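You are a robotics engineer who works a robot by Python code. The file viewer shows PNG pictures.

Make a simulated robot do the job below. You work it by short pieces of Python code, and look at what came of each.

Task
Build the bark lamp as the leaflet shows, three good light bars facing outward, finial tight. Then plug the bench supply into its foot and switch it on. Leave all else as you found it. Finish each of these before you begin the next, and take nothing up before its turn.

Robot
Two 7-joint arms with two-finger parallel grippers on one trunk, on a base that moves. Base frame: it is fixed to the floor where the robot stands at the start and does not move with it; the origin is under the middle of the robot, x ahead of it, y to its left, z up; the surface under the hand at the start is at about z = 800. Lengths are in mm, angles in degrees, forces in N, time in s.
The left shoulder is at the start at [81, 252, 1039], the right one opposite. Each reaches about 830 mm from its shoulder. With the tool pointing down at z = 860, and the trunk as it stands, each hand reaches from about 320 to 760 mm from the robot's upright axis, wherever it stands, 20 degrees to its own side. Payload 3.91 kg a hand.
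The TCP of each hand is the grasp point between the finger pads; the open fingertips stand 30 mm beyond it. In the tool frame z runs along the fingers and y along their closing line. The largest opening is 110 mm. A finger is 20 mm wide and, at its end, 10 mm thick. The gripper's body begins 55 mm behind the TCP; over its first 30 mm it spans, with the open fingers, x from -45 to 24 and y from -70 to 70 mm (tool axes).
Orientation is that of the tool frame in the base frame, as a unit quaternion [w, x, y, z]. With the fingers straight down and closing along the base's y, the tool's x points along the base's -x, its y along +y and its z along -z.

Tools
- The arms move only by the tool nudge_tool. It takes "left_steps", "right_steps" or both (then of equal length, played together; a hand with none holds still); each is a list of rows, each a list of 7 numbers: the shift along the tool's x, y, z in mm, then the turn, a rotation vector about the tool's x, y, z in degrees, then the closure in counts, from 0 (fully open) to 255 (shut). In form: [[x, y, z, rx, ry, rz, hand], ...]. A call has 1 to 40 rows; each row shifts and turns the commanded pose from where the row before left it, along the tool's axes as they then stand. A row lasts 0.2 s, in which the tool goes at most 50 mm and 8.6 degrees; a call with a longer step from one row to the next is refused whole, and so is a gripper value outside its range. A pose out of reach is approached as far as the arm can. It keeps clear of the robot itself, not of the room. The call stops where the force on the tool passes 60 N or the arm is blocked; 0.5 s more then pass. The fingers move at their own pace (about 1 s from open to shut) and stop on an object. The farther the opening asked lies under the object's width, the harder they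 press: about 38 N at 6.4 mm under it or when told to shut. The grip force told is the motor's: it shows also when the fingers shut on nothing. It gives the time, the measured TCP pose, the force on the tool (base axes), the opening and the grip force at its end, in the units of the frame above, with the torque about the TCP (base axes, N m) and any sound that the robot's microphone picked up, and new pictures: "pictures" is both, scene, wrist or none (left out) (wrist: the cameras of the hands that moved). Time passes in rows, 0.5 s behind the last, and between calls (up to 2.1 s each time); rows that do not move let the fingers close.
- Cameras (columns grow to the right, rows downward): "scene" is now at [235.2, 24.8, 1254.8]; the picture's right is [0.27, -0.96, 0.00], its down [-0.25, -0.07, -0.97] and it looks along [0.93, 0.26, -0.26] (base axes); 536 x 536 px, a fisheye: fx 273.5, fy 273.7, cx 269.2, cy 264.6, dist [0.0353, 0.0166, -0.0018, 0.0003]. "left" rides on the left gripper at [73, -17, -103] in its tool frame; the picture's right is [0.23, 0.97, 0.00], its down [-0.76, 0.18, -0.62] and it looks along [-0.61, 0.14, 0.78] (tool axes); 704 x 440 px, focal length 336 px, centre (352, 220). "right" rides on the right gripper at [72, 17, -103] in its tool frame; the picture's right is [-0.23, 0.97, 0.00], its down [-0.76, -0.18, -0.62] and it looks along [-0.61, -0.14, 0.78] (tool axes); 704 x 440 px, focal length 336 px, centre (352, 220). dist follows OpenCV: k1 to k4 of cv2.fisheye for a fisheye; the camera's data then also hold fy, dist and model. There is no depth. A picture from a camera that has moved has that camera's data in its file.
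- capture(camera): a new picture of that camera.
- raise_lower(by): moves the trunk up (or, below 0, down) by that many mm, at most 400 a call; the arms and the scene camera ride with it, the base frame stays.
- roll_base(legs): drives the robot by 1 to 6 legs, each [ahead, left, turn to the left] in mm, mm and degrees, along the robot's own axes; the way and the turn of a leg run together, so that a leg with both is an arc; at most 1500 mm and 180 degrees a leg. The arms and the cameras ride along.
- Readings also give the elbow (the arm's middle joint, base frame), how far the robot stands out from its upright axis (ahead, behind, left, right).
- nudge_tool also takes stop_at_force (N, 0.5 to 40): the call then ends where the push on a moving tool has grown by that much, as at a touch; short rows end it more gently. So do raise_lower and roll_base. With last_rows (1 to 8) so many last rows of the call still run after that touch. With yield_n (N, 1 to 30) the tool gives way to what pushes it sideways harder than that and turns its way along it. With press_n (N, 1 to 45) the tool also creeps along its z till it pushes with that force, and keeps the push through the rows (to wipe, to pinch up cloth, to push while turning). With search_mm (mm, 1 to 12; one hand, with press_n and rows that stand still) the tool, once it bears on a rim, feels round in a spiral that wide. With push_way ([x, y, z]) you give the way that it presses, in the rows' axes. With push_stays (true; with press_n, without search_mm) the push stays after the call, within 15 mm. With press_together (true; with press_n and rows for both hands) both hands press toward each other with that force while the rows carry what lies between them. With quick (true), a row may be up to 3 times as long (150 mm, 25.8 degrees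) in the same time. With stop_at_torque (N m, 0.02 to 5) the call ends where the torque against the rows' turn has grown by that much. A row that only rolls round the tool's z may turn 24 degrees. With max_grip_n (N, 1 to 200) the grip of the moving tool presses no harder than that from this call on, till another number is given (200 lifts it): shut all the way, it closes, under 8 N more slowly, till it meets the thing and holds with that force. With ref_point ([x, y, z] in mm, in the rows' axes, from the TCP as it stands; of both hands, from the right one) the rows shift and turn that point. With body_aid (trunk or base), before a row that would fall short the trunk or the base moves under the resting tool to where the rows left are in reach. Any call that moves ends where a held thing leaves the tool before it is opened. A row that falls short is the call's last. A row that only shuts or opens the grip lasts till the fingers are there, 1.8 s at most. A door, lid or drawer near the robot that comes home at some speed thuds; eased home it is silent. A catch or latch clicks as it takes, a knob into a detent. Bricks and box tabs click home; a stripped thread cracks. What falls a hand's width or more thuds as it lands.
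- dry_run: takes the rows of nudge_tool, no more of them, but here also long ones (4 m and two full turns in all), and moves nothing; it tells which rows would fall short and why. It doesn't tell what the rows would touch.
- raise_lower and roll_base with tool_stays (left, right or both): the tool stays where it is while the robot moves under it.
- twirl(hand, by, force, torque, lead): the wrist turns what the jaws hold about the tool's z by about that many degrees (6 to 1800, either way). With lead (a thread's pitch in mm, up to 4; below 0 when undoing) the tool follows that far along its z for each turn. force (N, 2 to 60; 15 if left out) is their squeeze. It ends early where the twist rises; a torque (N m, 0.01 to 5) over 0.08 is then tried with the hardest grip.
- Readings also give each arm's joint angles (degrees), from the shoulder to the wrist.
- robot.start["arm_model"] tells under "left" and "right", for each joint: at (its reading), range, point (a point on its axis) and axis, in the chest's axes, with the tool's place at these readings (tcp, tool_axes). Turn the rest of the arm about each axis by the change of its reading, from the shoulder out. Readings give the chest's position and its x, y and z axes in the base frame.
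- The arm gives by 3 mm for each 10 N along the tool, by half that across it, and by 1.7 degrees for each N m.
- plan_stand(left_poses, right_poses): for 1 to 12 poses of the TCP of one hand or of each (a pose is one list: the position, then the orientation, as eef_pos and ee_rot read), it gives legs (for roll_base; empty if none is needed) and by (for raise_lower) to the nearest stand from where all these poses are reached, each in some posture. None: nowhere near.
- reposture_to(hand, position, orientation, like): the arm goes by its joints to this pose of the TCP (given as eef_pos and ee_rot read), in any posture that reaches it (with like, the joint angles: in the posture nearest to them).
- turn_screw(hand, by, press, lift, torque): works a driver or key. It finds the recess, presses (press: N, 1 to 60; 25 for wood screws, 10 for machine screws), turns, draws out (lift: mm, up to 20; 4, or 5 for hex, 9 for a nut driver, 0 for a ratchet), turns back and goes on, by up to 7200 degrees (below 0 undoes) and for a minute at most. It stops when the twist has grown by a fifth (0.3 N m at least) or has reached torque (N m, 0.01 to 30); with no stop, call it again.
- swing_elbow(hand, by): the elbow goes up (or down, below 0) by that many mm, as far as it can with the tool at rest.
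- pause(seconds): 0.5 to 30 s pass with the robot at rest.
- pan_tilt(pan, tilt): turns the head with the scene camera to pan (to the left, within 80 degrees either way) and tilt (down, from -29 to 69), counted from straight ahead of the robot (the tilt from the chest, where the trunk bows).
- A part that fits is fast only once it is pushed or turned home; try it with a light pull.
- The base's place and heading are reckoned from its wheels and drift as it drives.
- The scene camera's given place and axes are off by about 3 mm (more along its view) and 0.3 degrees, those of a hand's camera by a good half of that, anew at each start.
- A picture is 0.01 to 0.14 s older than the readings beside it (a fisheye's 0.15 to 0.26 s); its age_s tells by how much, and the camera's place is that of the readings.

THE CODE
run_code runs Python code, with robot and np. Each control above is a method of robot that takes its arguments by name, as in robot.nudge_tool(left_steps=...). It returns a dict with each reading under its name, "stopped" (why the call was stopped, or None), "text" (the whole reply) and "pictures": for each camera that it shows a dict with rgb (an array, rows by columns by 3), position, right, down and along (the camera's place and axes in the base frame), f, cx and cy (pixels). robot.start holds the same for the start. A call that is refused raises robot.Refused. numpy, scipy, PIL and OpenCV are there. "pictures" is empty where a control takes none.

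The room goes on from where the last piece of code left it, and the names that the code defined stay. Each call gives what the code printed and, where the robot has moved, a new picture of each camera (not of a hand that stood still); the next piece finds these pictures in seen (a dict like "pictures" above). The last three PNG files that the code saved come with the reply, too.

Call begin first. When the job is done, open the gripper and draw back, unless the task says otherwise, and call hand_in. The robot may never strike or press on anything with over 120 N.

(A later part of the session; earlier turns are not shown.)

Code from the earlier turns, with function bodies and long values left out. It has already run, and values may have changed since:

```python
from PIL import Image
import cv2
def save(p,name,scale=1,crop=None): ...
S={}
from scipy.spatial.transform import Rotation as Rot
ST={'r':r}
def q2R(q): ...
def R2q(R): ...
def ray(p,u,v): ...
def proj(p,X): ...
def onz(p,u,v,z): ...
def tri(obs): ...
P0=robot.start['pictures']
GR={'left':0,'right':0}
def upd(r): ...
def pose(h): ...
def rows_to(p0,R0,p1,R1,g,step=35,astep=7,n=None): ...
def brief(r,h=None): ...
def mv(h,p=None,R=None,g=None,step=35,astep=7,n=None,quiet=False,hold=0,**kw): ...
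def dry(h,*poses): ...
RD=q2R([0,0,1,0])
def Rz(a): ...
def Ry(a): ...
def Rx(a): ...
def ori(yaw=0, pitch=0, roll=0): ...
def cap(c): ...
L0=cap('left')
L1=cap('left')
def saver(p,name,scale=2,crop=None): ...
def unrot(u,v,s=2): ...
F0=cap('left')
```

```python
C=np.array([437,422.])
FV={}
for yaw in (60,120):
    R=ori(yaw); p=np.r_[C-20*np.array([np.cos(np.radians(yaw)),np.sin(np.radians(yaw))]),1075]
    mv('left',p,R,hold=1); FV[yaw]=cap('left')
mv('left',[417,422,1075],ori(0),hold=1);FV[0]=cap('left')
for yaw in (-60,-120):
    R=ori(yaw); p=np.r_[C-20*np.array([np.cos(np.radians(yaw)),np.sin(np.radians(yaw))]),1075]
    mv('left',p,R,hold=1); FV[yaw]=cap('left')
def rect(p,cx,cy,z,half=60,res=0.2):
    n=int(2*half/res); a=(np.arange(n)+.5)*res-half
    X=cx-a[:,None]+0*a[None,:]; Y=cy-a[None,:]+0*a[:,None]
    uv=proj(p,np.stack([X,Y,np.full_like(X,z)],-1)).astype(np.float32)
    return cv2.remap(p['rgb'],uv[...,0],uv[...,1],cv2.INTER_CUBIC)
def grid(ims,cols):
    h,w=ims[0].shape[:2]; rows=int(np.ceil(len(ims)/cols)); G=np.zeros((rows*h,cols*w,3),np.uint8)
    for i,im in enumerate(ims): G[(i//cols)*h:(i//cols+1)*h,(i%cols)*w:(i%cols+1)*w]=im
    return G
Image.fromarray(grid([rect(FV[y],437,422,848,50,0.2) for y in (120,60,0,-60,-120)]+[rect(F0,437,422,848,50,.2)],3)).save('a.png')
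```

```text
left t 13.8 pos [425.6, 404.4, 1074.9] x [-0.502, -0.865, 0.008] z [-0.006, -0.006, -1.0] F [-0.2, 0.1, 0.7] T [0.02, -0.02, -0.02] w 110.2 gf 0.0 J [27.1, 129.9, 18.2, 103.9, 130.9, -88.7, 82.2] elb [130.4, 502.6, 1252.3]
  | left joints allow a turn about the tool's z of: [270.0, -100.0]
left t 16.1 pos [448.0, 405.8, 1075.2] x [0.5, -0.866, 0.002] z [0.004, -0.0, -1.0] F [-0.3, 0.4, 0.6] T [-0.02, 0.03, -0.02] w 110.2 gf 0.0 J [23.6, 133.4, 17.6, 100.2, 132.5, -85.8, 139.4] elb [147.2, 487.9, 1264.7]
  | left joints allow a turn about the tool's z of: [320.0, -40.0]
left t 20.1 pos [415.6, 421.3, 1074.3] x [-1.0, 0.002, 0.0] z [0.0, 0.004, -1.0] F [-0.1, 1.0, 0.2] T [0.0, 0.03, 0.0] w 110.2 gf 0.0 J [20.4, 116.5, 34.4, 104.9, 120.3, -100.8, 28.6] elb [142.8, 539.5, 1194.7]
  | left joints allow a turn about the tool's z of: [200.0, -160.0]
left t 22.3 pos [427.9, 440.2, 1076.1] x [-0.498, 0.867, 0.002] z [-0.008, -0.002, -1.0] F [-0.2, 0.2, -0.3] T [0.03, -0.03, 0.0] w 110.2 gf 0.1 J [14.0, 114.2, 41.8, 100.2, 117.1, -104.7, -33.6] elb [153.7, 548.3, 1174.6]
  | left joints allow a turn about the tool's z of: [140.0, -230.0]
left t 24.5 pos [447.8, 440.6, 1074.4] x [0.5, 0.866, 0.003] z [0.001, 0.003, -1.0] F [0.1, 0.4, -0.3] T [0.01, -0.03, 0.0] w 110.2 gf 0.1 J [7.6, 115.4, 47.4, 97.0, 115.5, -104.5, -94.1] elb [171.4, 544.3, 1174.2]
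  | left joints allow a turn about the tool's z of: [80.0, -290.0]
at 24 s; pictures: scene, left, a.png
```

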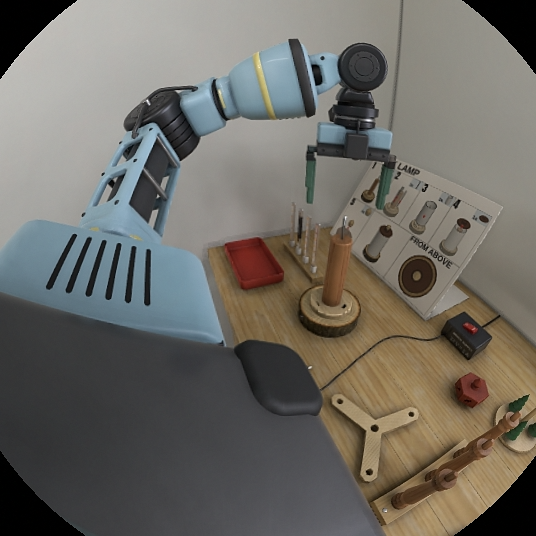

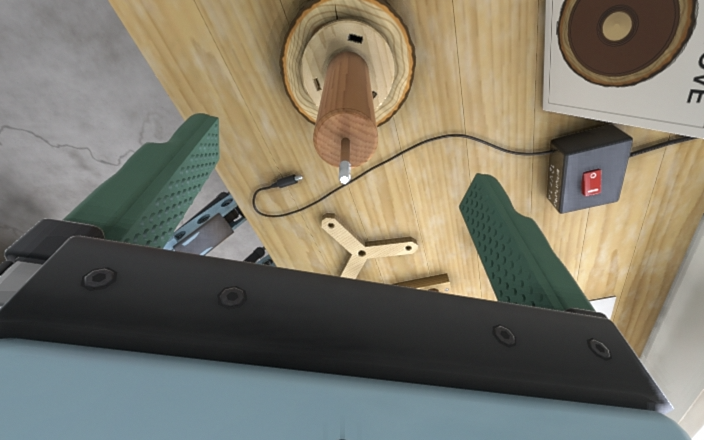

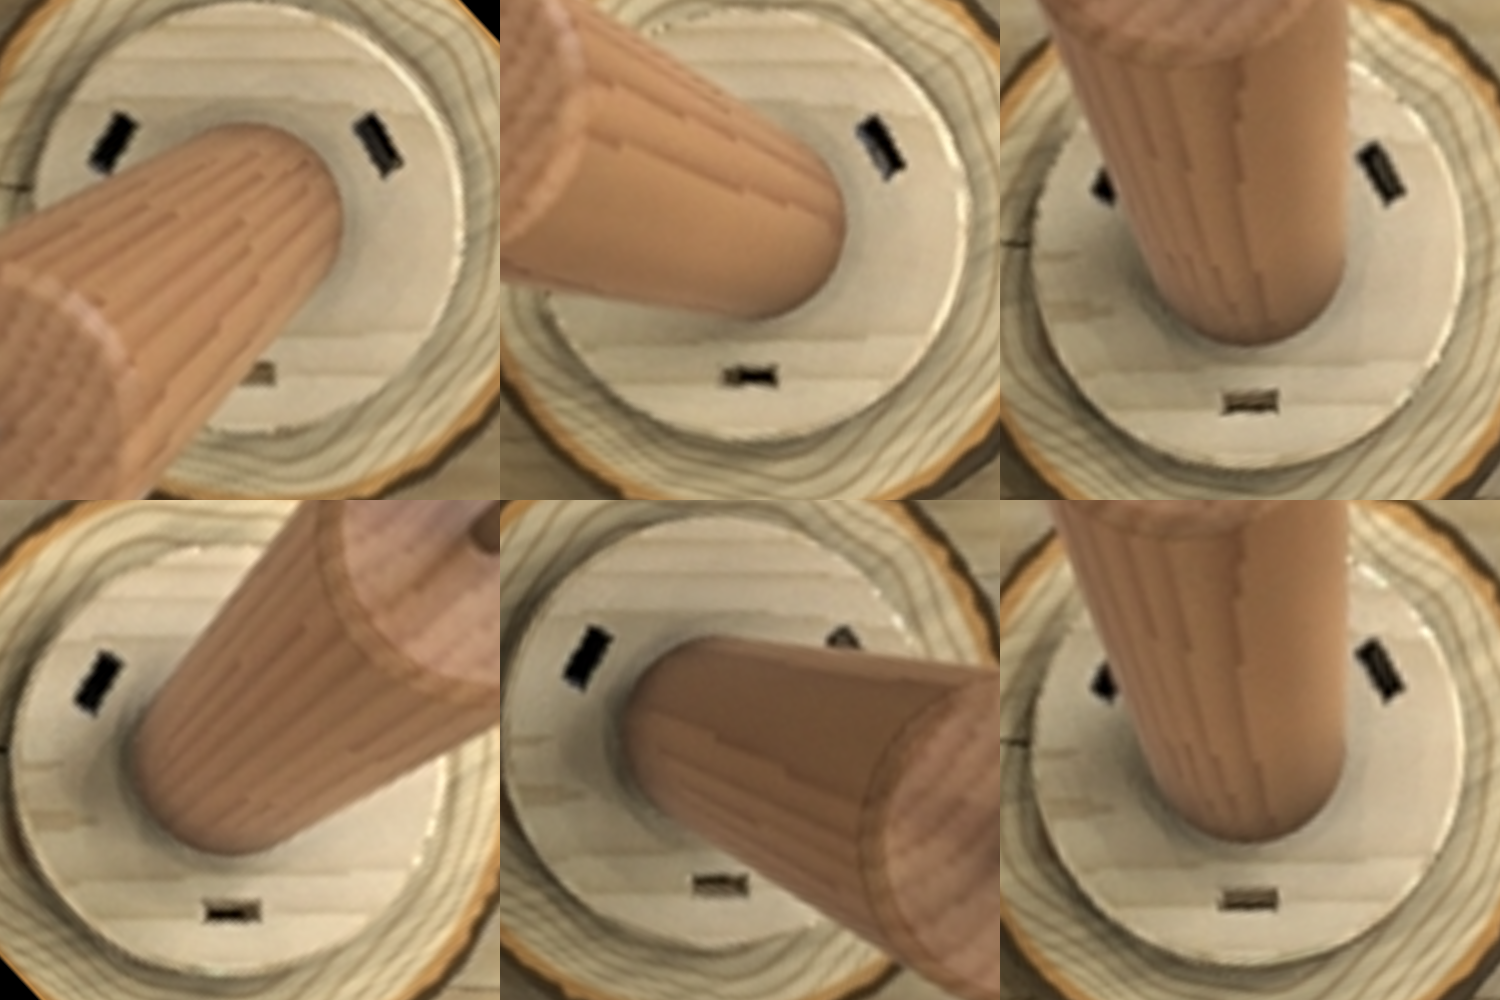

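```python
mv('left',[420,470,1085],ori(0))
mv('left',[430,600,1075],ori(0),hold=1);B0=cap('left')
mv('left',[425,600,1000],ori(0),hold=1);B1=cap('left')
saver(B0,'a.png',2);saver(B1,'b.png',3,(130,0,630,290))
print(ST['r']['stands out'],ST['r']['left_ee_rot'])
```

```text
left t 28.4 pos [419.3, 468.0, 1085.0] x [-1.0, -0.01, -0.004] z [0.004, -0.004, -1.0] F [-0.4, 0.3, 0.1] T [0.02, -0.03, 0.01] w 110.2 gf 0.1 J [21.0, 113.4, 35.0, 97.9, 116.5, -105.9, 22.1] elb [135.6, 552.6, 1178.0]
  | left joints allow a turn about the tool's z of: [190.0, -170.0]
left t 29.9 pos [430.5, 600.3, 1075.7] x [-1.0, 0.006, 0.002] z [-0.002, 0.002, -1.0] F [0.5, -0.4, -0.4] T [0.01, 0.0, 0.03] w 110.2 gf 0.0 J [20.6, 113.8, 24.5, 75.4, 110.5, -105.1, -4.4] elb [140.9, 550.4, 1175.6]
  | left joints allow a turn about the tool's z of: [170.0, -200.0]
left t 31.1 pos [426.1, 599.0, 1000.4] x [-1.0, 0.006, 0.0] z [0.0, 0.002, -1.0] F [0.1, -0.3, -0.1] T [-0.02, -0.01, 0.0] w 110.2 gf 0.1 J [23.2, 104.7, 20.2, 85.0, 103.7, -100.4, -0.1] elb [124.0, 572.3, 1129.7]
  | left joints allow a turn about the tool's z of: [170.0, -200.0]
[543.0, 316.0, 670.0, 360.0] [0.0, 0.003, 1.0, 0.001]
at 31 s; pictures: scene, left, a.png, b.png
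```

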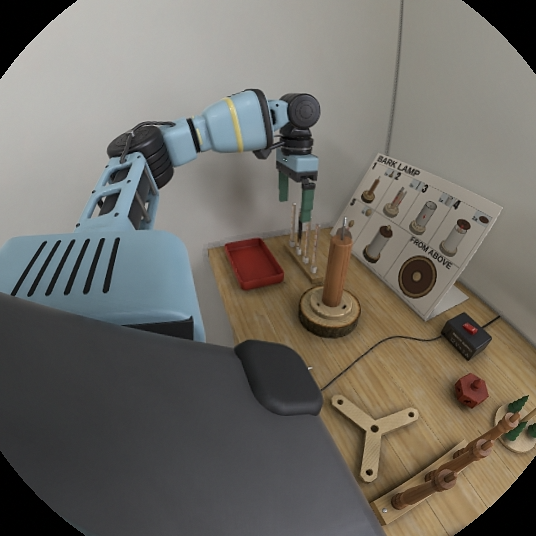

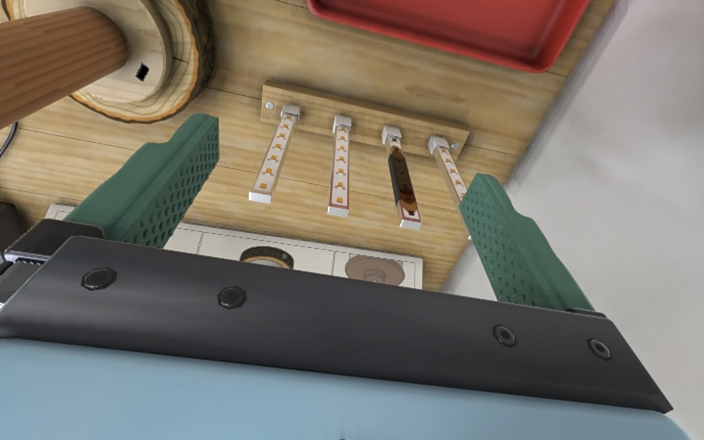

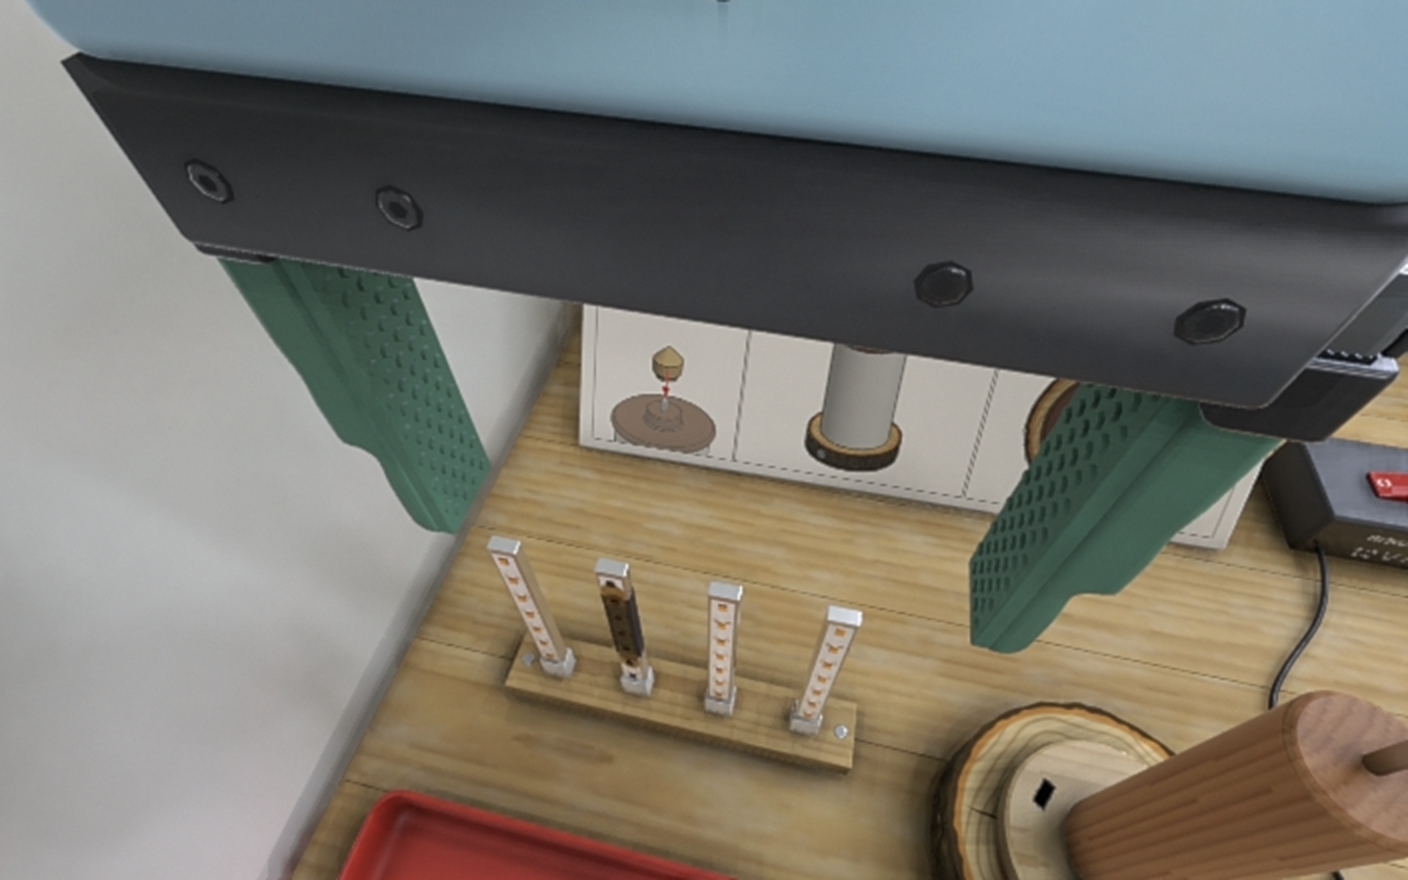

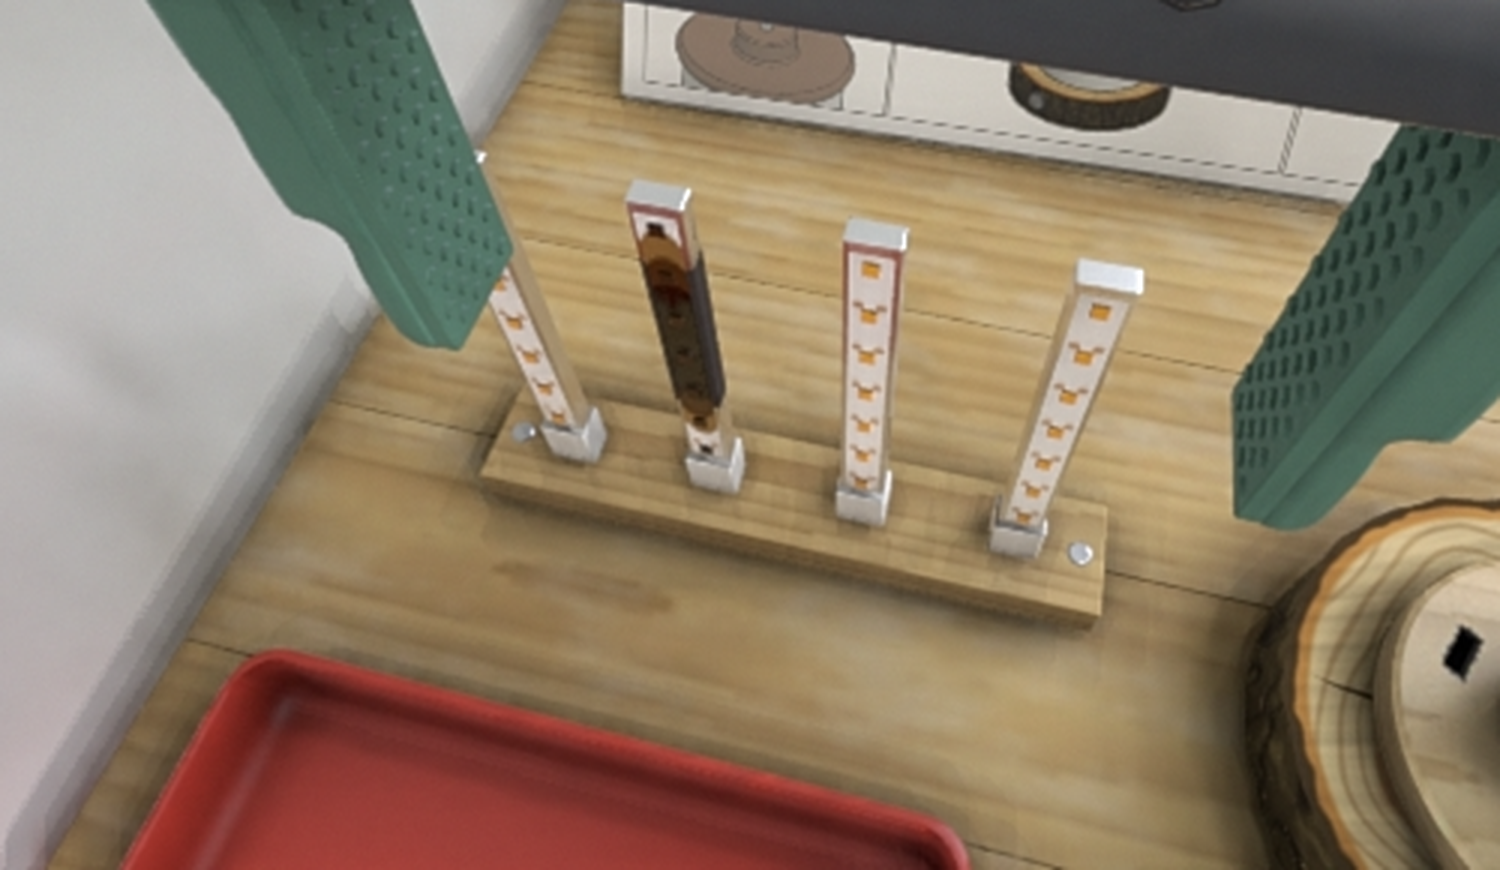

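```python
from scipy.optimize import least_squares
def gmask(h):
    m=np.ones((440,704),np.uint8)*255
    if h=='left':
        cv2.fillPoly(m,[np.array([[0,215],[55,210],[135,135],[195,105],[228,110],[228,175],[185,240],[490,285],[450,205],[470,165],[505,170],[610,305],[704,400],[704,440],[0,440]])],0)
    else:
        cv2.fillPoly(m,[np.array([[704-x,y] for x,y in [[0,205],[55,200],[135,130],[195,100],[230,105],[230,175],[185,235],[490,275],[450,205],[470,160],[505,165],[610,295],[704,380],[704,440],[0,440]]])],0)
    return m
sift=cv2.SIFT_create(4000,contrastThreshold=0.015)
def feats(p,h):
    g=cv2.cvtColor(p['rgb'],cv2.COLOR_RGB2GRAY)
    k,d=sift.detectAndCompute(g,gmask(h)); return np.array([x.pt for x in k]),d
def camM(p): return np.stack([p['right'],p['down'],p['along']],1)
def corr(p,x):
    M=camM(p); q=dict(p); q['position']=np.array(p['position'])+M@x[:3]
    M2=M@Rot.from_rotvec(np.radians(x[3:6])).as_matrix()
    q['right'],q['down'],q['along']=M2.T
    return q
def rays(p,uv):
    d=np.c_[(uv[:,0]-p['cx'])/p['f'],(uv[:,1]-p['cy'])/p['f'],np.ones(len(uv))]@camM(p).T
    return d/np.linalg.norm(d,axis=1)[:,None]
def pairres(a,b,ua,ub):
    da,db=rays(a,ua),rays(b,ub); t=np.array(b['position'])-np.array(a['position']); t=t/np.linalg.norm(t)
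    e=np.einsum('ij,ij->i',np.cross(t,da),db)
    return e/np.sqrt(np.sum(np.cross(t,da)**2,1)+np.sum(np.cross(t,db)**2,1))*336
def calib(views,h):
    fs=[feats(p,h) for p in views]; bf=cv2.BFMatcher(); pairs=[]
    for i in range(len(views)):
        for j in range(i+1,len(views)):
            if np.linalg.norm(np.array(views[i]['position'])-views[j]['position'])<30: continue
            ms=[m for m,n in bf.knnMatch(fs[i][1],fs[j][1],k=2) if m.distance<0.72*n.distance]
            if len(ms)<5: continue
            ua=fs[i][0][[m.queryIdx for m in ms]];ub=fs[j][0][[m.trainIdx for m in ms]]
            ok=abs(pairres(views[i],views[j],ua,ub))<5
            if ok.sum()>=5: pairs.append((i,j,ua[ok],ub[ok]))
    def f(x):
        vs=[corr(p,x) for p in views]
        return np.concatenate([pairres(vs[i],vs[j],ua,ub) for i,j,ua,ub in pairs]+[x[:3]/2*.5,x[3:]/.3*.5])
    s=least_squares(f,np.zeros(6),loss='soft_l1',f_scale=0.3)
    print('n',len(s.fun),'pairs',len(pairs),'med before',np.median(abs(f(np.zeros(6)))),'after',np.median(abs(s.fun)),'x',np.round(s.x,3).tolist())
    print('sd',np.round(np.sqrt(np.diag(np.linalg.inv(s.jac.T@s.jac)))*.4,3).tolist())
    return s.x
LV=[P0['left'],L0,L1,F0,B0,B1]+list(FV.values())
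XL=calib(LV,'left')
def unrect(u,v,cx=437,cy=422,z=848,half=50,res=.2): return np.array([cx+half-v*res,cy+half-u*res,z])
obs={'L':[(FV[120],113,143),(FV[-60],99,183),(FV[-120],88,157)],'R':[(FV[120],378,145),(FV[60],381,148),(FV[0],381,173),(F0,381,170)],'F':[(FV[60],251,376),(FV[0],251,402),(FV[-60],233,412),(FV[-120],220,384),(F0,249,399)]}
for k,o in obs.items():
    print(k,tri([(p,*proj(p,unrect(u,v))) for p,u,v in o]))
    print(k,'corr',tri([(corr(p,XL),*proj(p,unrect(u,v))) for p,u,v in o]))
```

```text
n 2577 pairs 45 med before 1.113515578818835 after 0.5168173781526665 x [1.255, -1.056, 1.789, -0.093, -0.145, 0.606]
sd [0.146, 0.371, 0.565, 0.027, 0.023, 0.019]
L (array([455.1, 452. , 834.6]), [array([2.2, 0.1]), array([2.4, 0.1]), array([0.1, 0.2])])
L corr (array([455.9, 451.4, 835. ]), [array([-0.1, -0.6]), array([0.6, 0.5]), array([-1.3,  0.1])])
R (array([456.9, 396.5, 838.9]), [array([ 0.9, -1. ]), array([ 1.6, -1.7]), array([0.8, 1.7]), array([0.9, 0.9])])
R corr (array([455.4, 397.4, 839.3]), [array([-1. ,  0.5]), array([ 0.9, -1.3]), array([-0.2,  0.7]), array([-0., -0.])])
F (array([408.8, 423.6, 836.6]), [array([ 2.9, -2.3]), array([1.3, 0.4]), array([3.1, 2.1]), array([1.2, 1.4]), array([ 1. , -0.7])])
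F corr (array([409.2, 424.9, 836.9]), [array([ 0.9, -1.4]), array([0.2, 0.7]), array([1.9, 1.2]), array([-1. ,  0.1]), array([ 0. , -0.4])])
at 31 s; pictures: none, as the robot has not moved
```

```python
from PIL import ImageDraw
def cl(p): return corr(p,XL)
def b1(u,v): return (130+500-u/3-.5,290-v/3-.5)
tops=[((845,616),(1110,275),(901,312)),((726,591),(877,235),(981,330)),((612,567),(659,195),(1058,347)),((504,545),None,(1130,360))]
for a,b,c in tops:
    o=[(cl(B0),*unrot(*a)),(cl(L0),c[0]/2-.25,c[1]/2-.25)]
    if b:o.append((cl(B1),*b1(*b)))
    print(tri(o))
print('screw',tri([(cl(B0),*unrot(841,732)),(cl(B1),*b1(1080,553)),(cl(L0),828/2-.25,211/2-.25)]))
print('corner', tri([(cl(B0),*unrot(1224,548)),(cl(L0),478/2-.25,350/2-.25)]))
def zoom(p,cx,cy,hw=50,hh=None,s=8,marks=(),name=None,tick=10):
    hh=hh or hw
    x0,y0=int(cx-hw),int(cy-hh)
    im=Image.fromarray(p['rgb']).crop((x0,y0,x0+2*hw,y0+2*hh)).resize((2*hw*s,2*hh*s),Image.BICUBIC)
    d=ImageDraw.Draw(im)
    T=lambda u,v:((u-x0+.5)*s,(v-y0+.5)*s)
    for u in range(-(-x0//tick)*tick,x0+2*hw,tick):
        X=T(u,0)[0]; d.line([X,0,X,8],fill=(0,0,255)); d.text((X+2,8),str(u),fill=(0,0,255))
    for v in range(-(-y0//tick)*tick,y0+2*hh,tick):
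        Y=T(0,v)[1]; d.line([0,Y,8,Y],fill=(0,0,255)); d.text((10,Y-5),str(v),fill=(0,0,255))
    for m in marks:
        m=np.asarray(m,float)
        if m.ndim==1:
            X,Y=T(*(proj(p,m) if len(m)==3 else m)); d.line([X-6,Y,X+6,Y],fill=(255,0,255)); d.line([X,Y-6,X,Y+6],fill=(255,0,255))
        else:
            d.line([T(*q) for q in proj(p,m)],fill=(0,255,255))
    if name: im.save(name)
    return np.array(im)
def circ(c,r,z,n=60):
    a=np.linspace(0,2*np.pi,n); return np.c_[c[0]+r*np.cos(a),c[1]+r*np.sin(a),np.full(n,z)]
_=zoom(cl(B1),310,160,70,70,8,name='a.png')
```

```text
(array([472. , 558.1, 944.2]), [array([-1.7,  0. ]), array([0.3, 0.9]), array([ 1.5, -1.7])])
(array([472.7, 603. , 943.8]), [array([-1.6, -0.1]), array([0.2, 0.7]), array([ 1.6, -1.1])])
(array([473.6, 648.2, 943.3]), [array([-1.7, -0. ]), array([0.2, 0.8]), array([ 1.9, -1.3])])
(array([477.3, 698.9, 933.3]), [array([ 0.2, -1.3]), array([-0.2,  1. ])])
screw (array([472. , 539.3, 810. ]), [array([-1.2,  0.4]), array([ 1.1, -1. ]), array([0.2, 0.3])])
corner (array([637.9, 311.3, 798.9]), [array([-0. ,  0.1]), array([ 0. , -0.1])])
at 31 s; pictures: a.png
```

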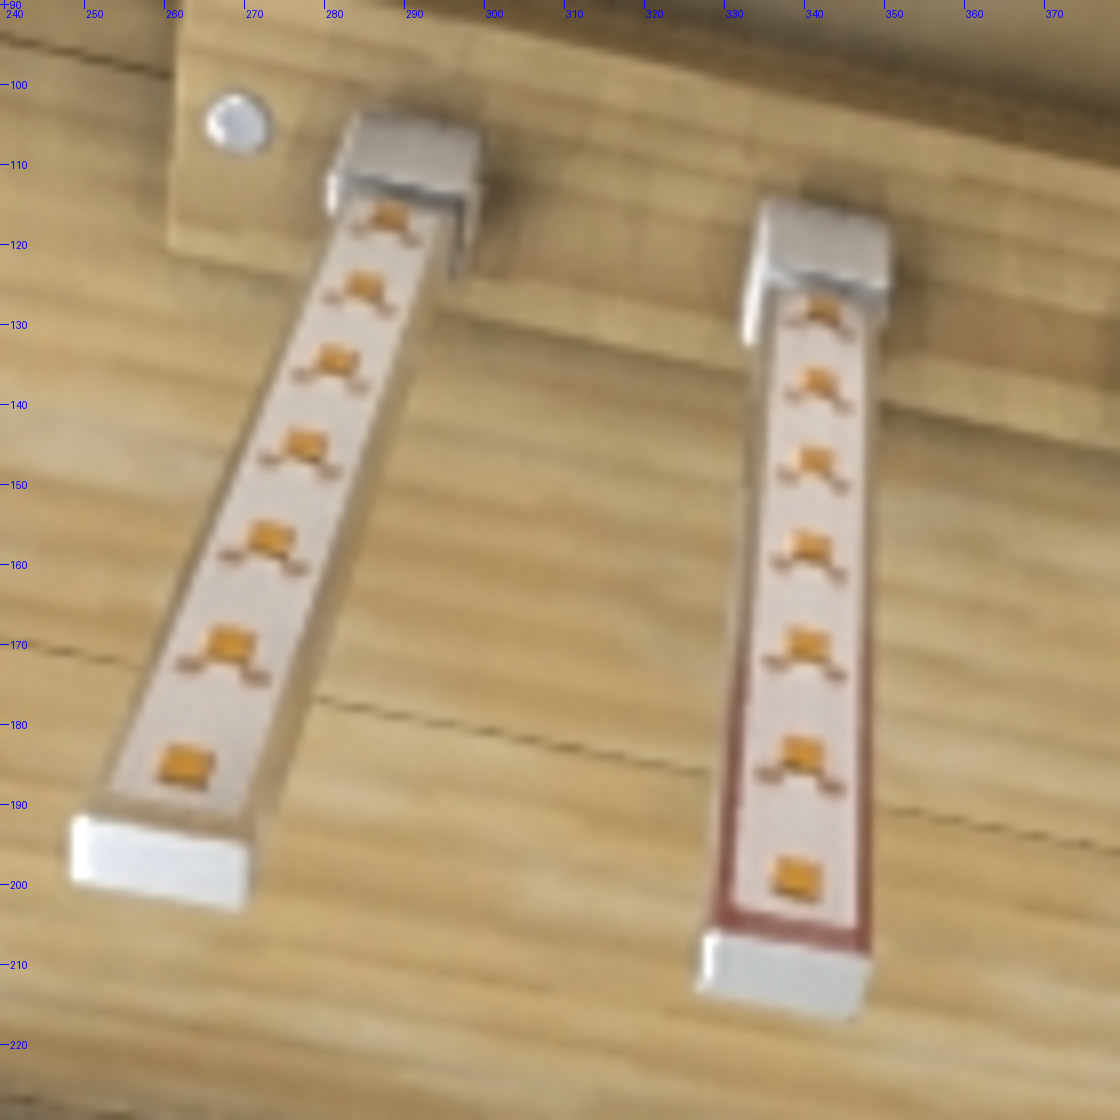

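```python
def cnt(w): return int(round(255*(1-w/110)))
def fine(h,p,R,g=None,tol=0.4,it=3,**kw):
    for i in range(it):
        r=mv(h,p,R,g,quiet=True,**kw)
        if r['stopped']: break
        pp,RR=pose(h)
        if np.linalg.norm(pp-p)<tol and np.degrees(Rot.from_matrix(RR.T@R).magnitude())<0.25: break
    brief(r,h); return r
fine('left',np.array([469,558,985.]),RD,cnt(36))
G0=cap('left')
_=zoom(cl(G0),340,170,90,90,6,marks=[[472,558,944]],name='a.png')
```

```text
left t 33.1 pos [470.0, 558.9, 983.2] x [-1.0, 0.002, -0.002] z [0.002, 0.004, -1.0] F [-0.7, 0.3, 0.3] T [-0.01, 0.0, 0.01] w 35.2 gf 0.1 J [10.3, 113.1, 23.9, 84.9, 110.9, -90.7, 4.1] elb [161.1, 552.9, 1158.4]
  | left joints allow a turn about the tool's z of: [170.0, -190.0]
at 33 s; pictures: scene, left, a.png
```

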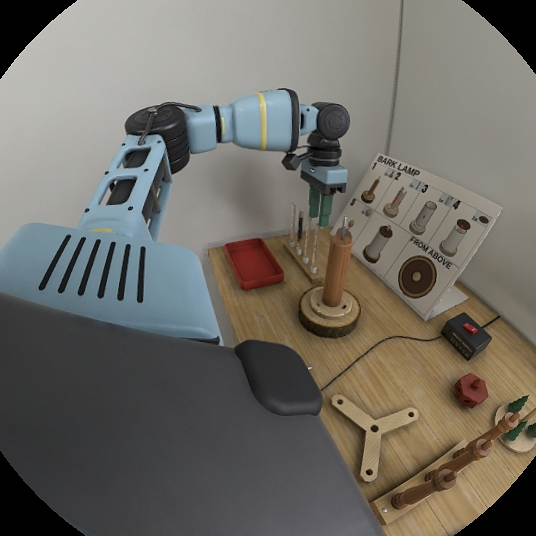

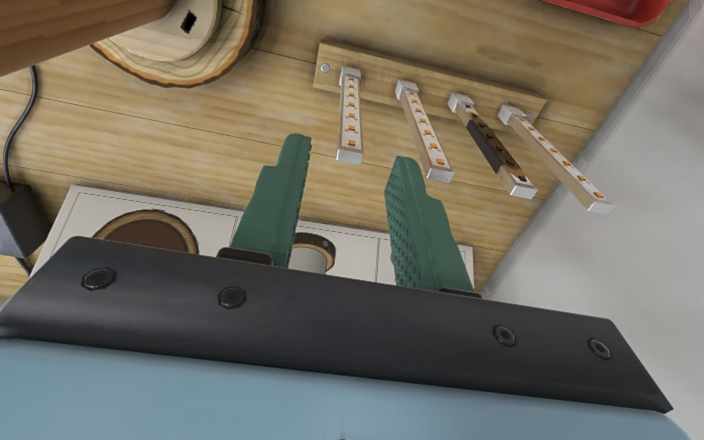

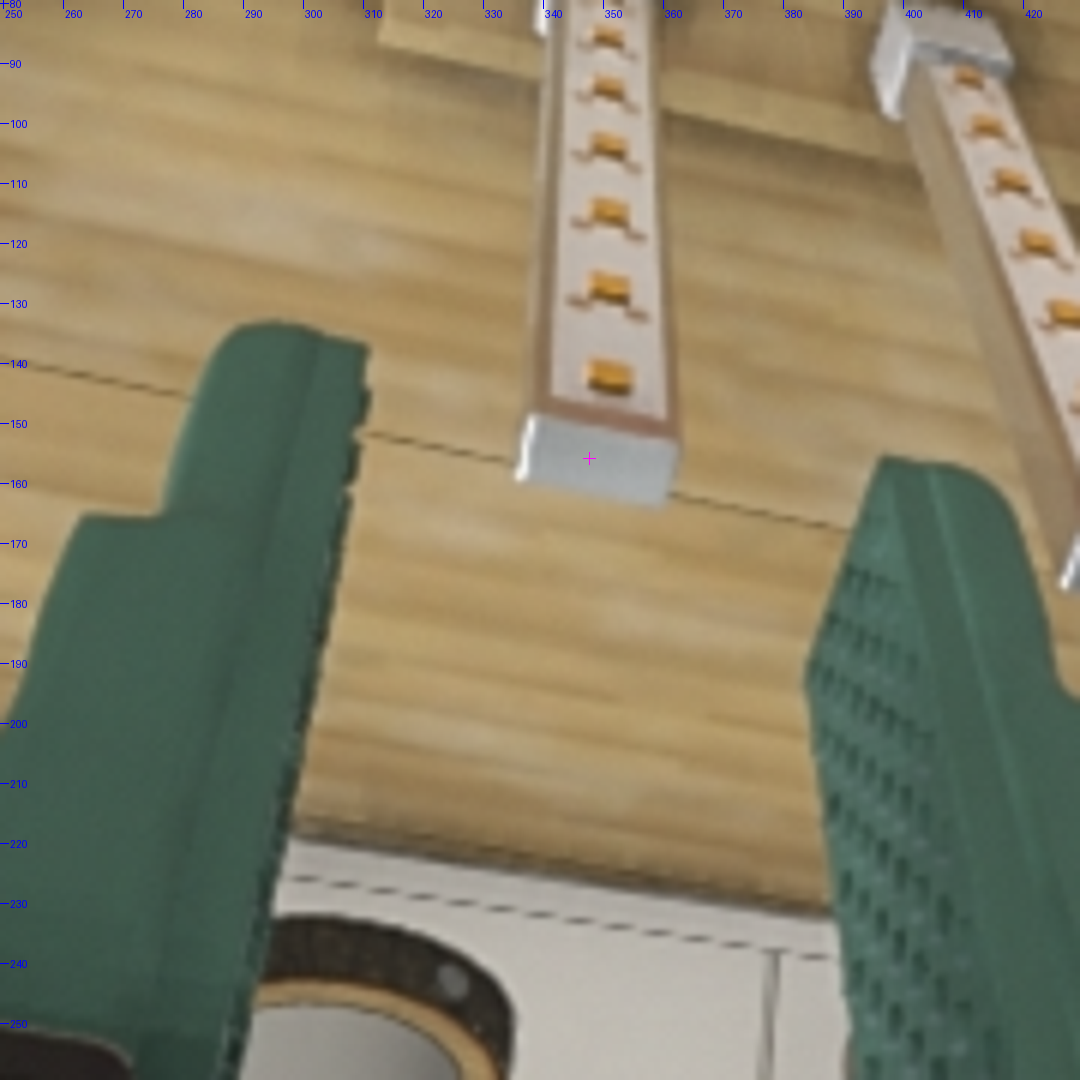

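```python
def rel(h,d=(0,0,0),rv=(0,0,0),n=1,g=None,hold=0,frame='base',quiet=False,**kw):
    p,R=pose(h)
    if g is not None: GR[h]=g
    d=np.array(d,float); rv=np.array(rv,float)
    if frame=='base': rows=rows_to(p,R,p+d,Rot.from_rotvec(np.radians(rv)).as_matrix()@R,GR[h],n=n)
    else: rows=[[*map(float,d/n),*map(float,rv/n),int(GR[h])]]*n
    r=upd(robot.nudge_tool(**{h+'_steps':rows+[[0,0,0,0,0,0,int(GR[h])]]*hold},**kw))
    if not quiet or r['stopped']: brief(r,h)
    return r
def ledpos(p,c=(351,142),w=7):
    a=p['rgb'][c[1]-w:c[1]+w+1,c[0]-w:c[0]+w+1].astype(float); m=np.clip(a[...,0]-a[...,2]-50,0,None)
    yy,xx=np.mgrid[-w:w+1,-w:w+1]; return np.array([c[0]+(m*xx).sum()/m.sum(),c[1]+(m*yy).sum()/m.sum()])
for d in [(0,0,0),(0,0,0),(0,0,1),(0,0,1),(0,-1,0),(0,1,0),(-1,0,0),(1,0,0)]:
    r=rel('left',d,quiet=True,hold=1); p=cap('left'); uv=ledpos(p)
    print(d,r['t'],r['left_eef_pos'],r['left_ee_rot'],np.round(uv,2).tolist(),np.round(onz(cl(p),*uv,936),2).tolist(),np.round(p['position'],1))
```

```text
(0, 0, 0) 33.6 [470.0, 558.9, 983.5] [0.001, 0.001, 1.0, 0.002] [351.09, 141.39] [468.46, 558.86, 936.0] [ 398.2  541.7 1087.6]
(0, 0, 0) 34.1 [469.9, 558.9, 983.6] [0.001, 0.001, 1.0, 0.002] [351.09, 141.38] [468.42, 558.94, 936.0] [ 398.1  541.8 1087.7]
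(0, 0, 1) 34.6 [469.5, 559.1, 984.9] [0.001, 0.001, 1.0, 0.002] [350.96, 140.76] [468.52, 558.44, 936.0] [ 398.5  541.3 1088.5]
(0, 0, 1) 35.1 [470.6, 557.3, 986.9] [0.001, 0.001, 1.0, 0.002] [351.44, 139.65] [467.83, 558.26, 936.0] [ 398.3  541.2 1088.8]
(0, -1, 0) 35.6 [471.0, 558.5, 986.0] [0.001, 0.001, 1.0, 0.002] [352.93, 140.35] [468.16, 558.93, 936.0] [ 397.6  540.7 1090.1]
(0, 1, 0) 36.1 [470.4, 558.2, 986.6] [0.001, 0.001, 1.0, 0.001] [351.26, 140.04] [467.23, 559.13, 936.0] [ 397.2  541.7 1088.5]
(-1, 0, 0) 36.7 [467.9, 559.1, 986.5] [0.002, 0.001, 1.0, 0.002] [349.89, 141.48] [466.6, 558.53, 936.0] [ 395.6  541.6 1088.9]
(1, 0, 0) 37.1 [470.3, 558.1, 985.7] [0.001, 0.001, 1.0, 0.002] [350.79, 140.38] [468.32, 559.65, 936.0] [ 397.8  542.2 1090.1]
at 37 s; pictures: scene
```

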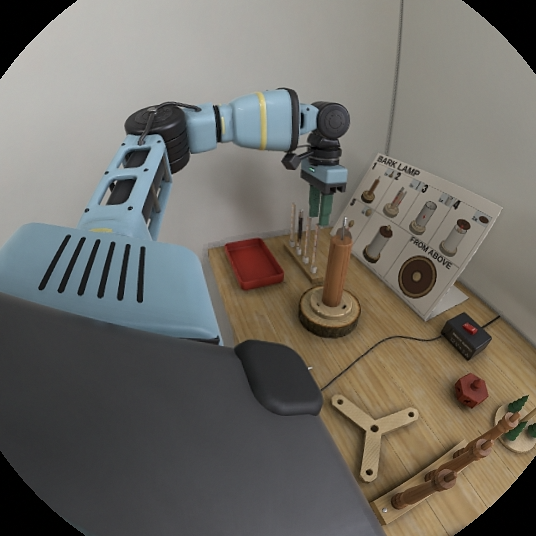

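```python
p=P0['left']; Rt=q2R(robot.start['left_ee_rot'])
print(Rt.T@camM(p), Rt.T@(p['position']-np.array(robot.start['left_eef_pos'])))
np.set_printoptions(precision=2,suppress=True,linewidth=160)
def nomcam(h):
    s=1 if h=='left' else -1
    pos=np.array([72.7,-17.0*s,-103.3])
    al=np.array([-0.6072,0.1427*s,0.7816]);al/=np.linalg.norm(al)
    ri=np.array([0.2285*s,0.9735,0]);ri-=al*(ri@al);ri/=np.linalg.norm(ri)
    return dict(position=pos,right=ri,down=np.cross(al,ri),along=al,f=336.1,cx=352.,cy=220.)
TC={'left':corr(nomcam('left'),XL)}
def tcam(h,p): q=dict(TC[h]); q['rgb']=p['rgb']; return q
for X,uv in [([10,-17.6,30],(311,137)),([10,17.6,30],(396.5,155.5)),([-10,17.6,30],(384,191)),([10,-55.1,30],(218.5,117.5)),([-10,-55.1,30],(218.5,158)),([10,55.1,30],(475.5,174.5)),([-10,55.1,30],(459.5,207))]:
    print(X,uv,proj(TC['left'],X),proj(nomcam('left'),X),onz(TC['left'],*uv,30),onz(nomcam('left'),*uv,30))
G1=cap('left'); print(onz(TC['left'],349,155.5,0+985.9-944))
```

```text
[[ 0.2 -0.8 -0.6]
 [ 1.   0.2  0.1]
 [-0.  -0.6  0.8]] [  72.4  -18.1 -103.5]
[10, -17.6, 30] (311, 137) [313.21 137.29] [316.69 135.98] [  9.93 -18.52  30.  ] [  8.99 -19.87  30.  ]
[10, 17.6, 30] (396.5, 155.5) [393.97 153.79] [396.14 153.2 ] [ 9.45 18.92 30.  ] [ 8.97 18.1  30.  ]
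[-10, 17.6, 30] (384, 191) [381.37 191.44] [383.13 190.39] [-9.49 18.73 30.  ] [-10.24  18.1   30.  ]
[10, -55.1, 30] (218.5, 117.5) [220.68 118.39] [225.63 116.24] [ 10.19 -55.94  30.  ] [  8.79 -57.93  30.  ]
[-10, -55.1, 30] (218.5, 158) [221.54 161.58] [225.62 159.03] [ -8.48 -56.36  30.  ] [-10.2  -58.17  30.  ]
[10, 55.1, 30] (475.5, 174.5) [474.16 170.17] [475.02 170.3 ] [ 8.05 56.68 30.  ] [ 8.02 56.31 30.  ]
[-10, 55.1, 30] (459.5, 207) [455.98 205.38] [456.62 205.02] [-10.54  57.17  30.  ] [-10.79  56.98  30.  ]
[-1.15  0.11 41.9 ]
at 37 s; pictures: none, as the robot has not moved
```

```python
r=rel('left',(-1.7,0.1,-34),n=3,stop_at_force=4)
G2=cap('left')
r=rel('left',g=255,max_grip_n=30,hold=2)
G3=cap('left')
Image.fromarray(grid([zoom(tcam('left',G),345,160,70,100,5) for G in (G2,G3)],2)).save('a.png')
```

```text
left t 38.9 pos [468.5, 558.3, 952.2] x [-1.0, 0.002, -0.002] z [0.002, 0.004, -1.0] F [0.0, 0.0, -0.7] T [0.01, 0.01, -0.02] w 35.2 gf 0.1 J [9.1, 110.8, 22.5, 87.4, 108.8, -87.5, 5.1] elb [159.1, 557.2, 1146.4]
  | left joints allow a turn about the tool's z of: [170.0, -190.0]
left t 40.2 pos [468.5, 558.1, 952.1] x [-1.0, 0.002, -0.002] z [0.002, 0.002, -1.0] F [0.2, -0.7, -0.2] T [0.0, 0.01, 0.05] w 11.0 gf 27.3 J [9.1, 110.8, 22.5, 87.4, 108.8, -87.5, 5.1] elb [159.1, 557.2, 1146.4]
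  | left joints allow a turn about the tool's z of: [170.0, -190.0]
at 40 s; pictures: scene, left, a.png
```

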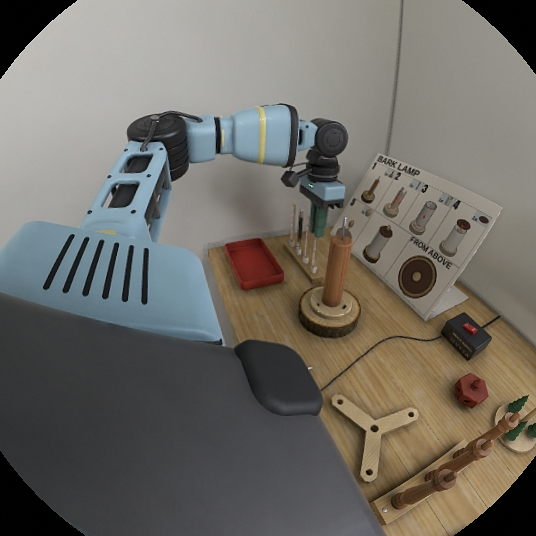

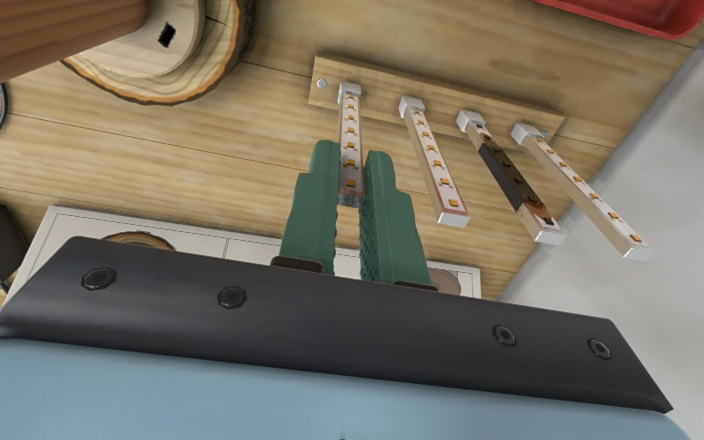

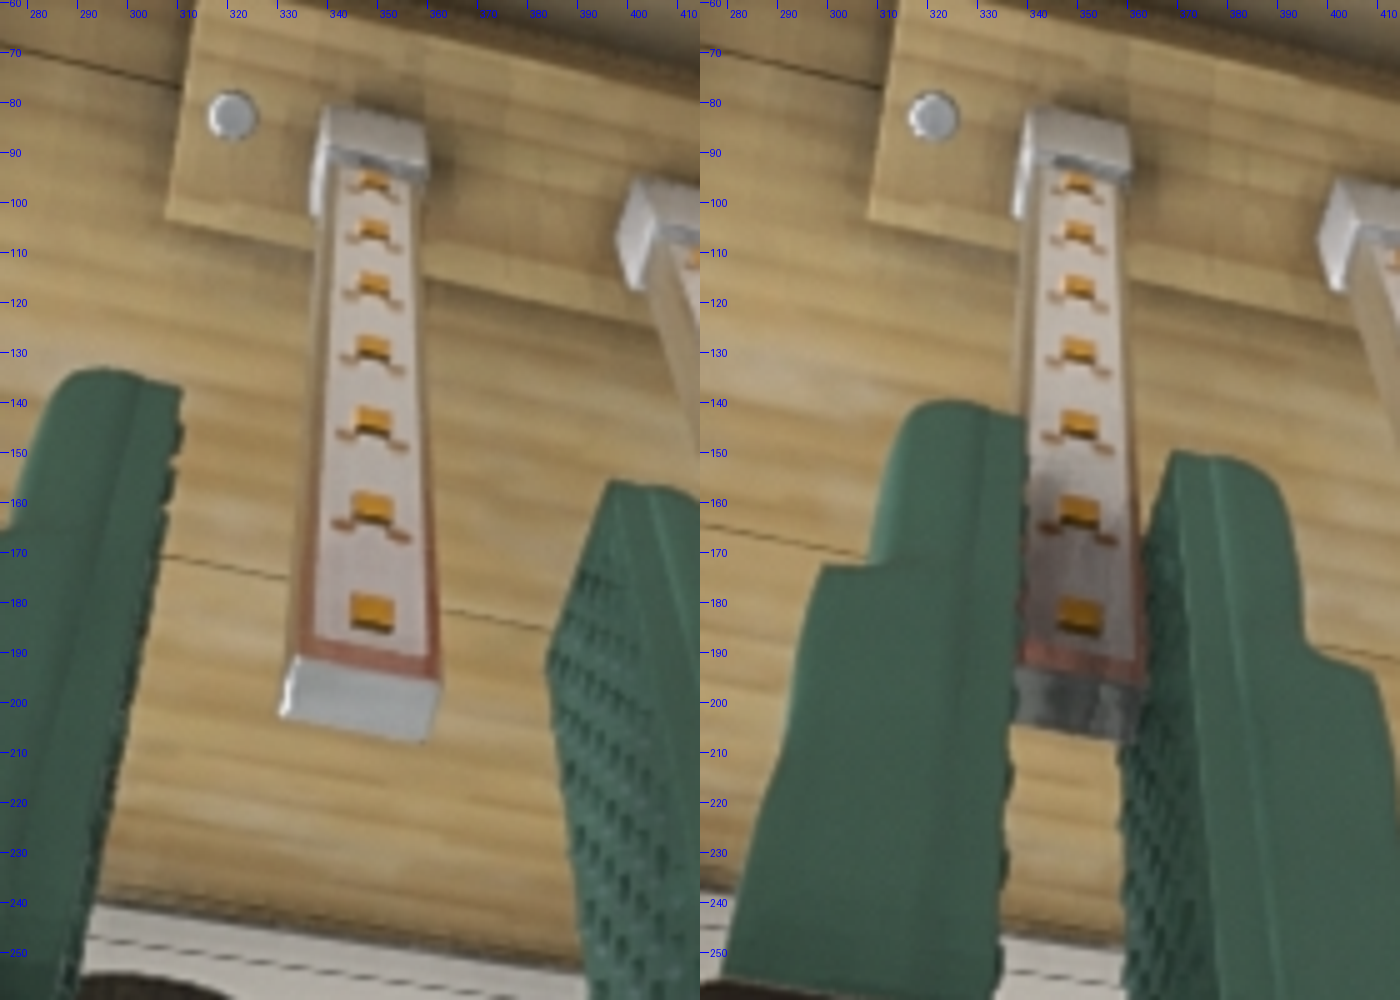

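```python
r=rel('left',(0,0,25),n=8,stop_at_force=15)
G4=cap('left')
Image.fromarray(grid([zoom(tcam('left',G),348,90,40,45,9) for G in (G3,G4)],2)).save('a.png')
```

```text
left t 42.3 pos [468.2, 558.9, 976.9] x [-1.0, 0.002, -0.002] z [0.002, 0.002, -1.0] F [-0.6, 0.0, 0.5] T [-0.03, -0.01, -0.01] w 11.0 gf 27.1 J [10.6, 112.2, 23.4, 85.8, 110.2, -90.2, 4.5] elb [160.6, 554.7, 1153.9]
  | left joints allow a turn about the tool's z of: [170.0, -190.0]
at 42 s; pictures: scene, left, a.png
```

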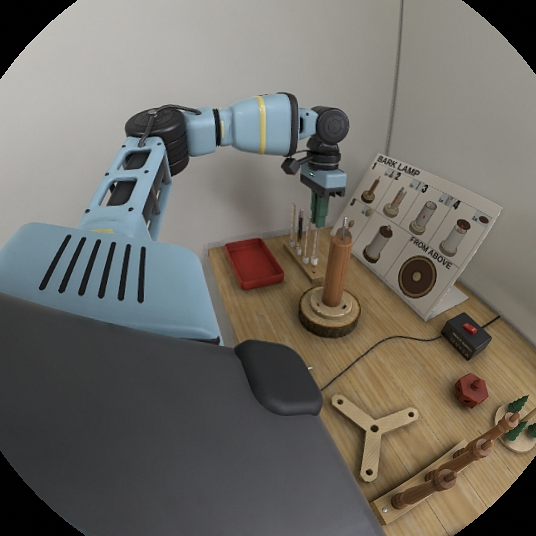

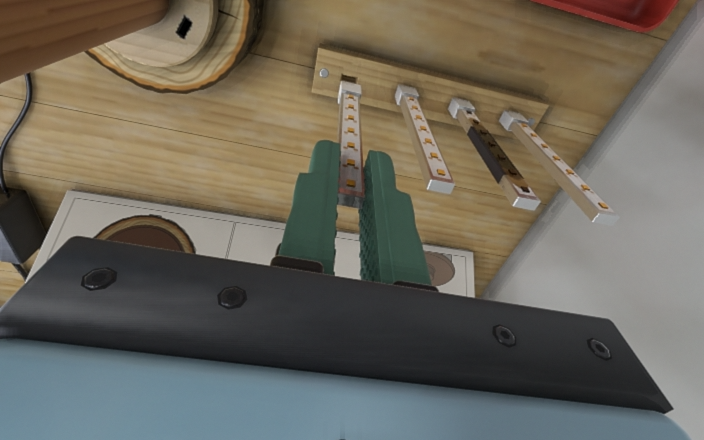

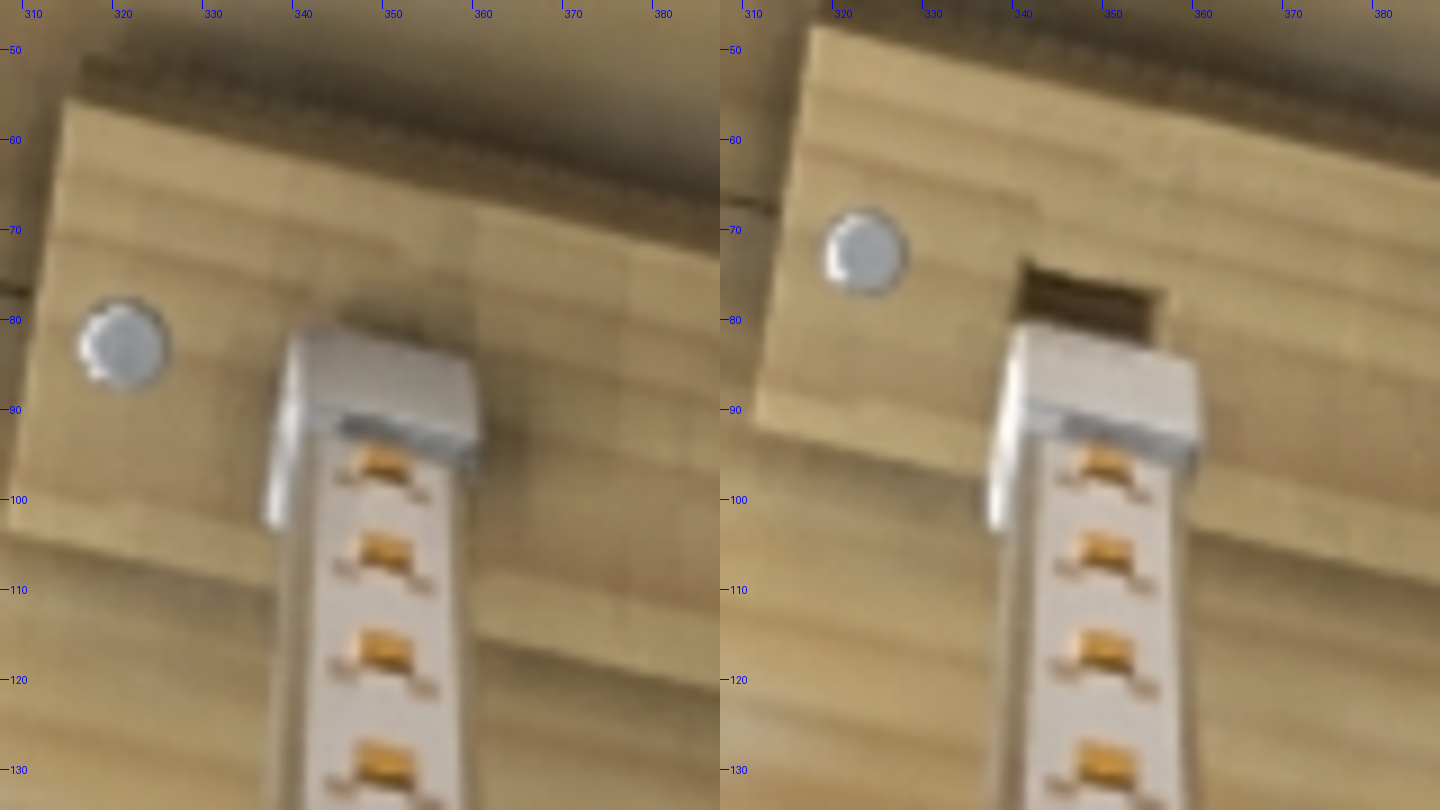

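```python
r=rel('left',(0,0,35),n=3,hold=1)
G5=cap('left')
mv('left',[385,545,1015],RD,step=20,quiet=True)
mv('left',[385,424.8,1015],RD,step=20,quiet=True)
mv('left',[405,424.8,1012],RD,step=10,hold=1)
G6=cap('left')
Image.fromarray(grid([zoom(tcam('left',G),348,80,40,45,9) for G in (G5,G6)],2)).save('a.png')
```

```text
left t 43.3 pos [468.1, 558.6, 1011.8] x [-1.0, 0.002, -0.002] z [0.002, 0.002, -1.0] F [-0.4, -0.5, -0.3] T [0.01, -0.06, 0.01] w 11.0 gf 27.5 J [12.2, 114.6, 24.8, 83.1, 112.3, -93.9, 3.4] elb [162.5, 547.7, 1167.2]
  | left joints allow a turn about the tool's z of: [170.0, -190.0]
left t 47.5 pos [405.4, 425.2, 1012.7] x [-1.0, -0.002, -0.004] z [0.004, -0.006, -1.0] F [0.3, -0.3, 0.3] T [-0.03, 0.04, -0.02] w 11.0 gf 27.2 J [29.1, 115.5, 17.1, 113.5, 118.1, -89.7, 28.7] elb [118.6, 545.5, 1188.1]
  | left joints allow a turn about the tool's z of: [200.0, -160.0]
at 48 s; pictures: scene, left, a.png
```

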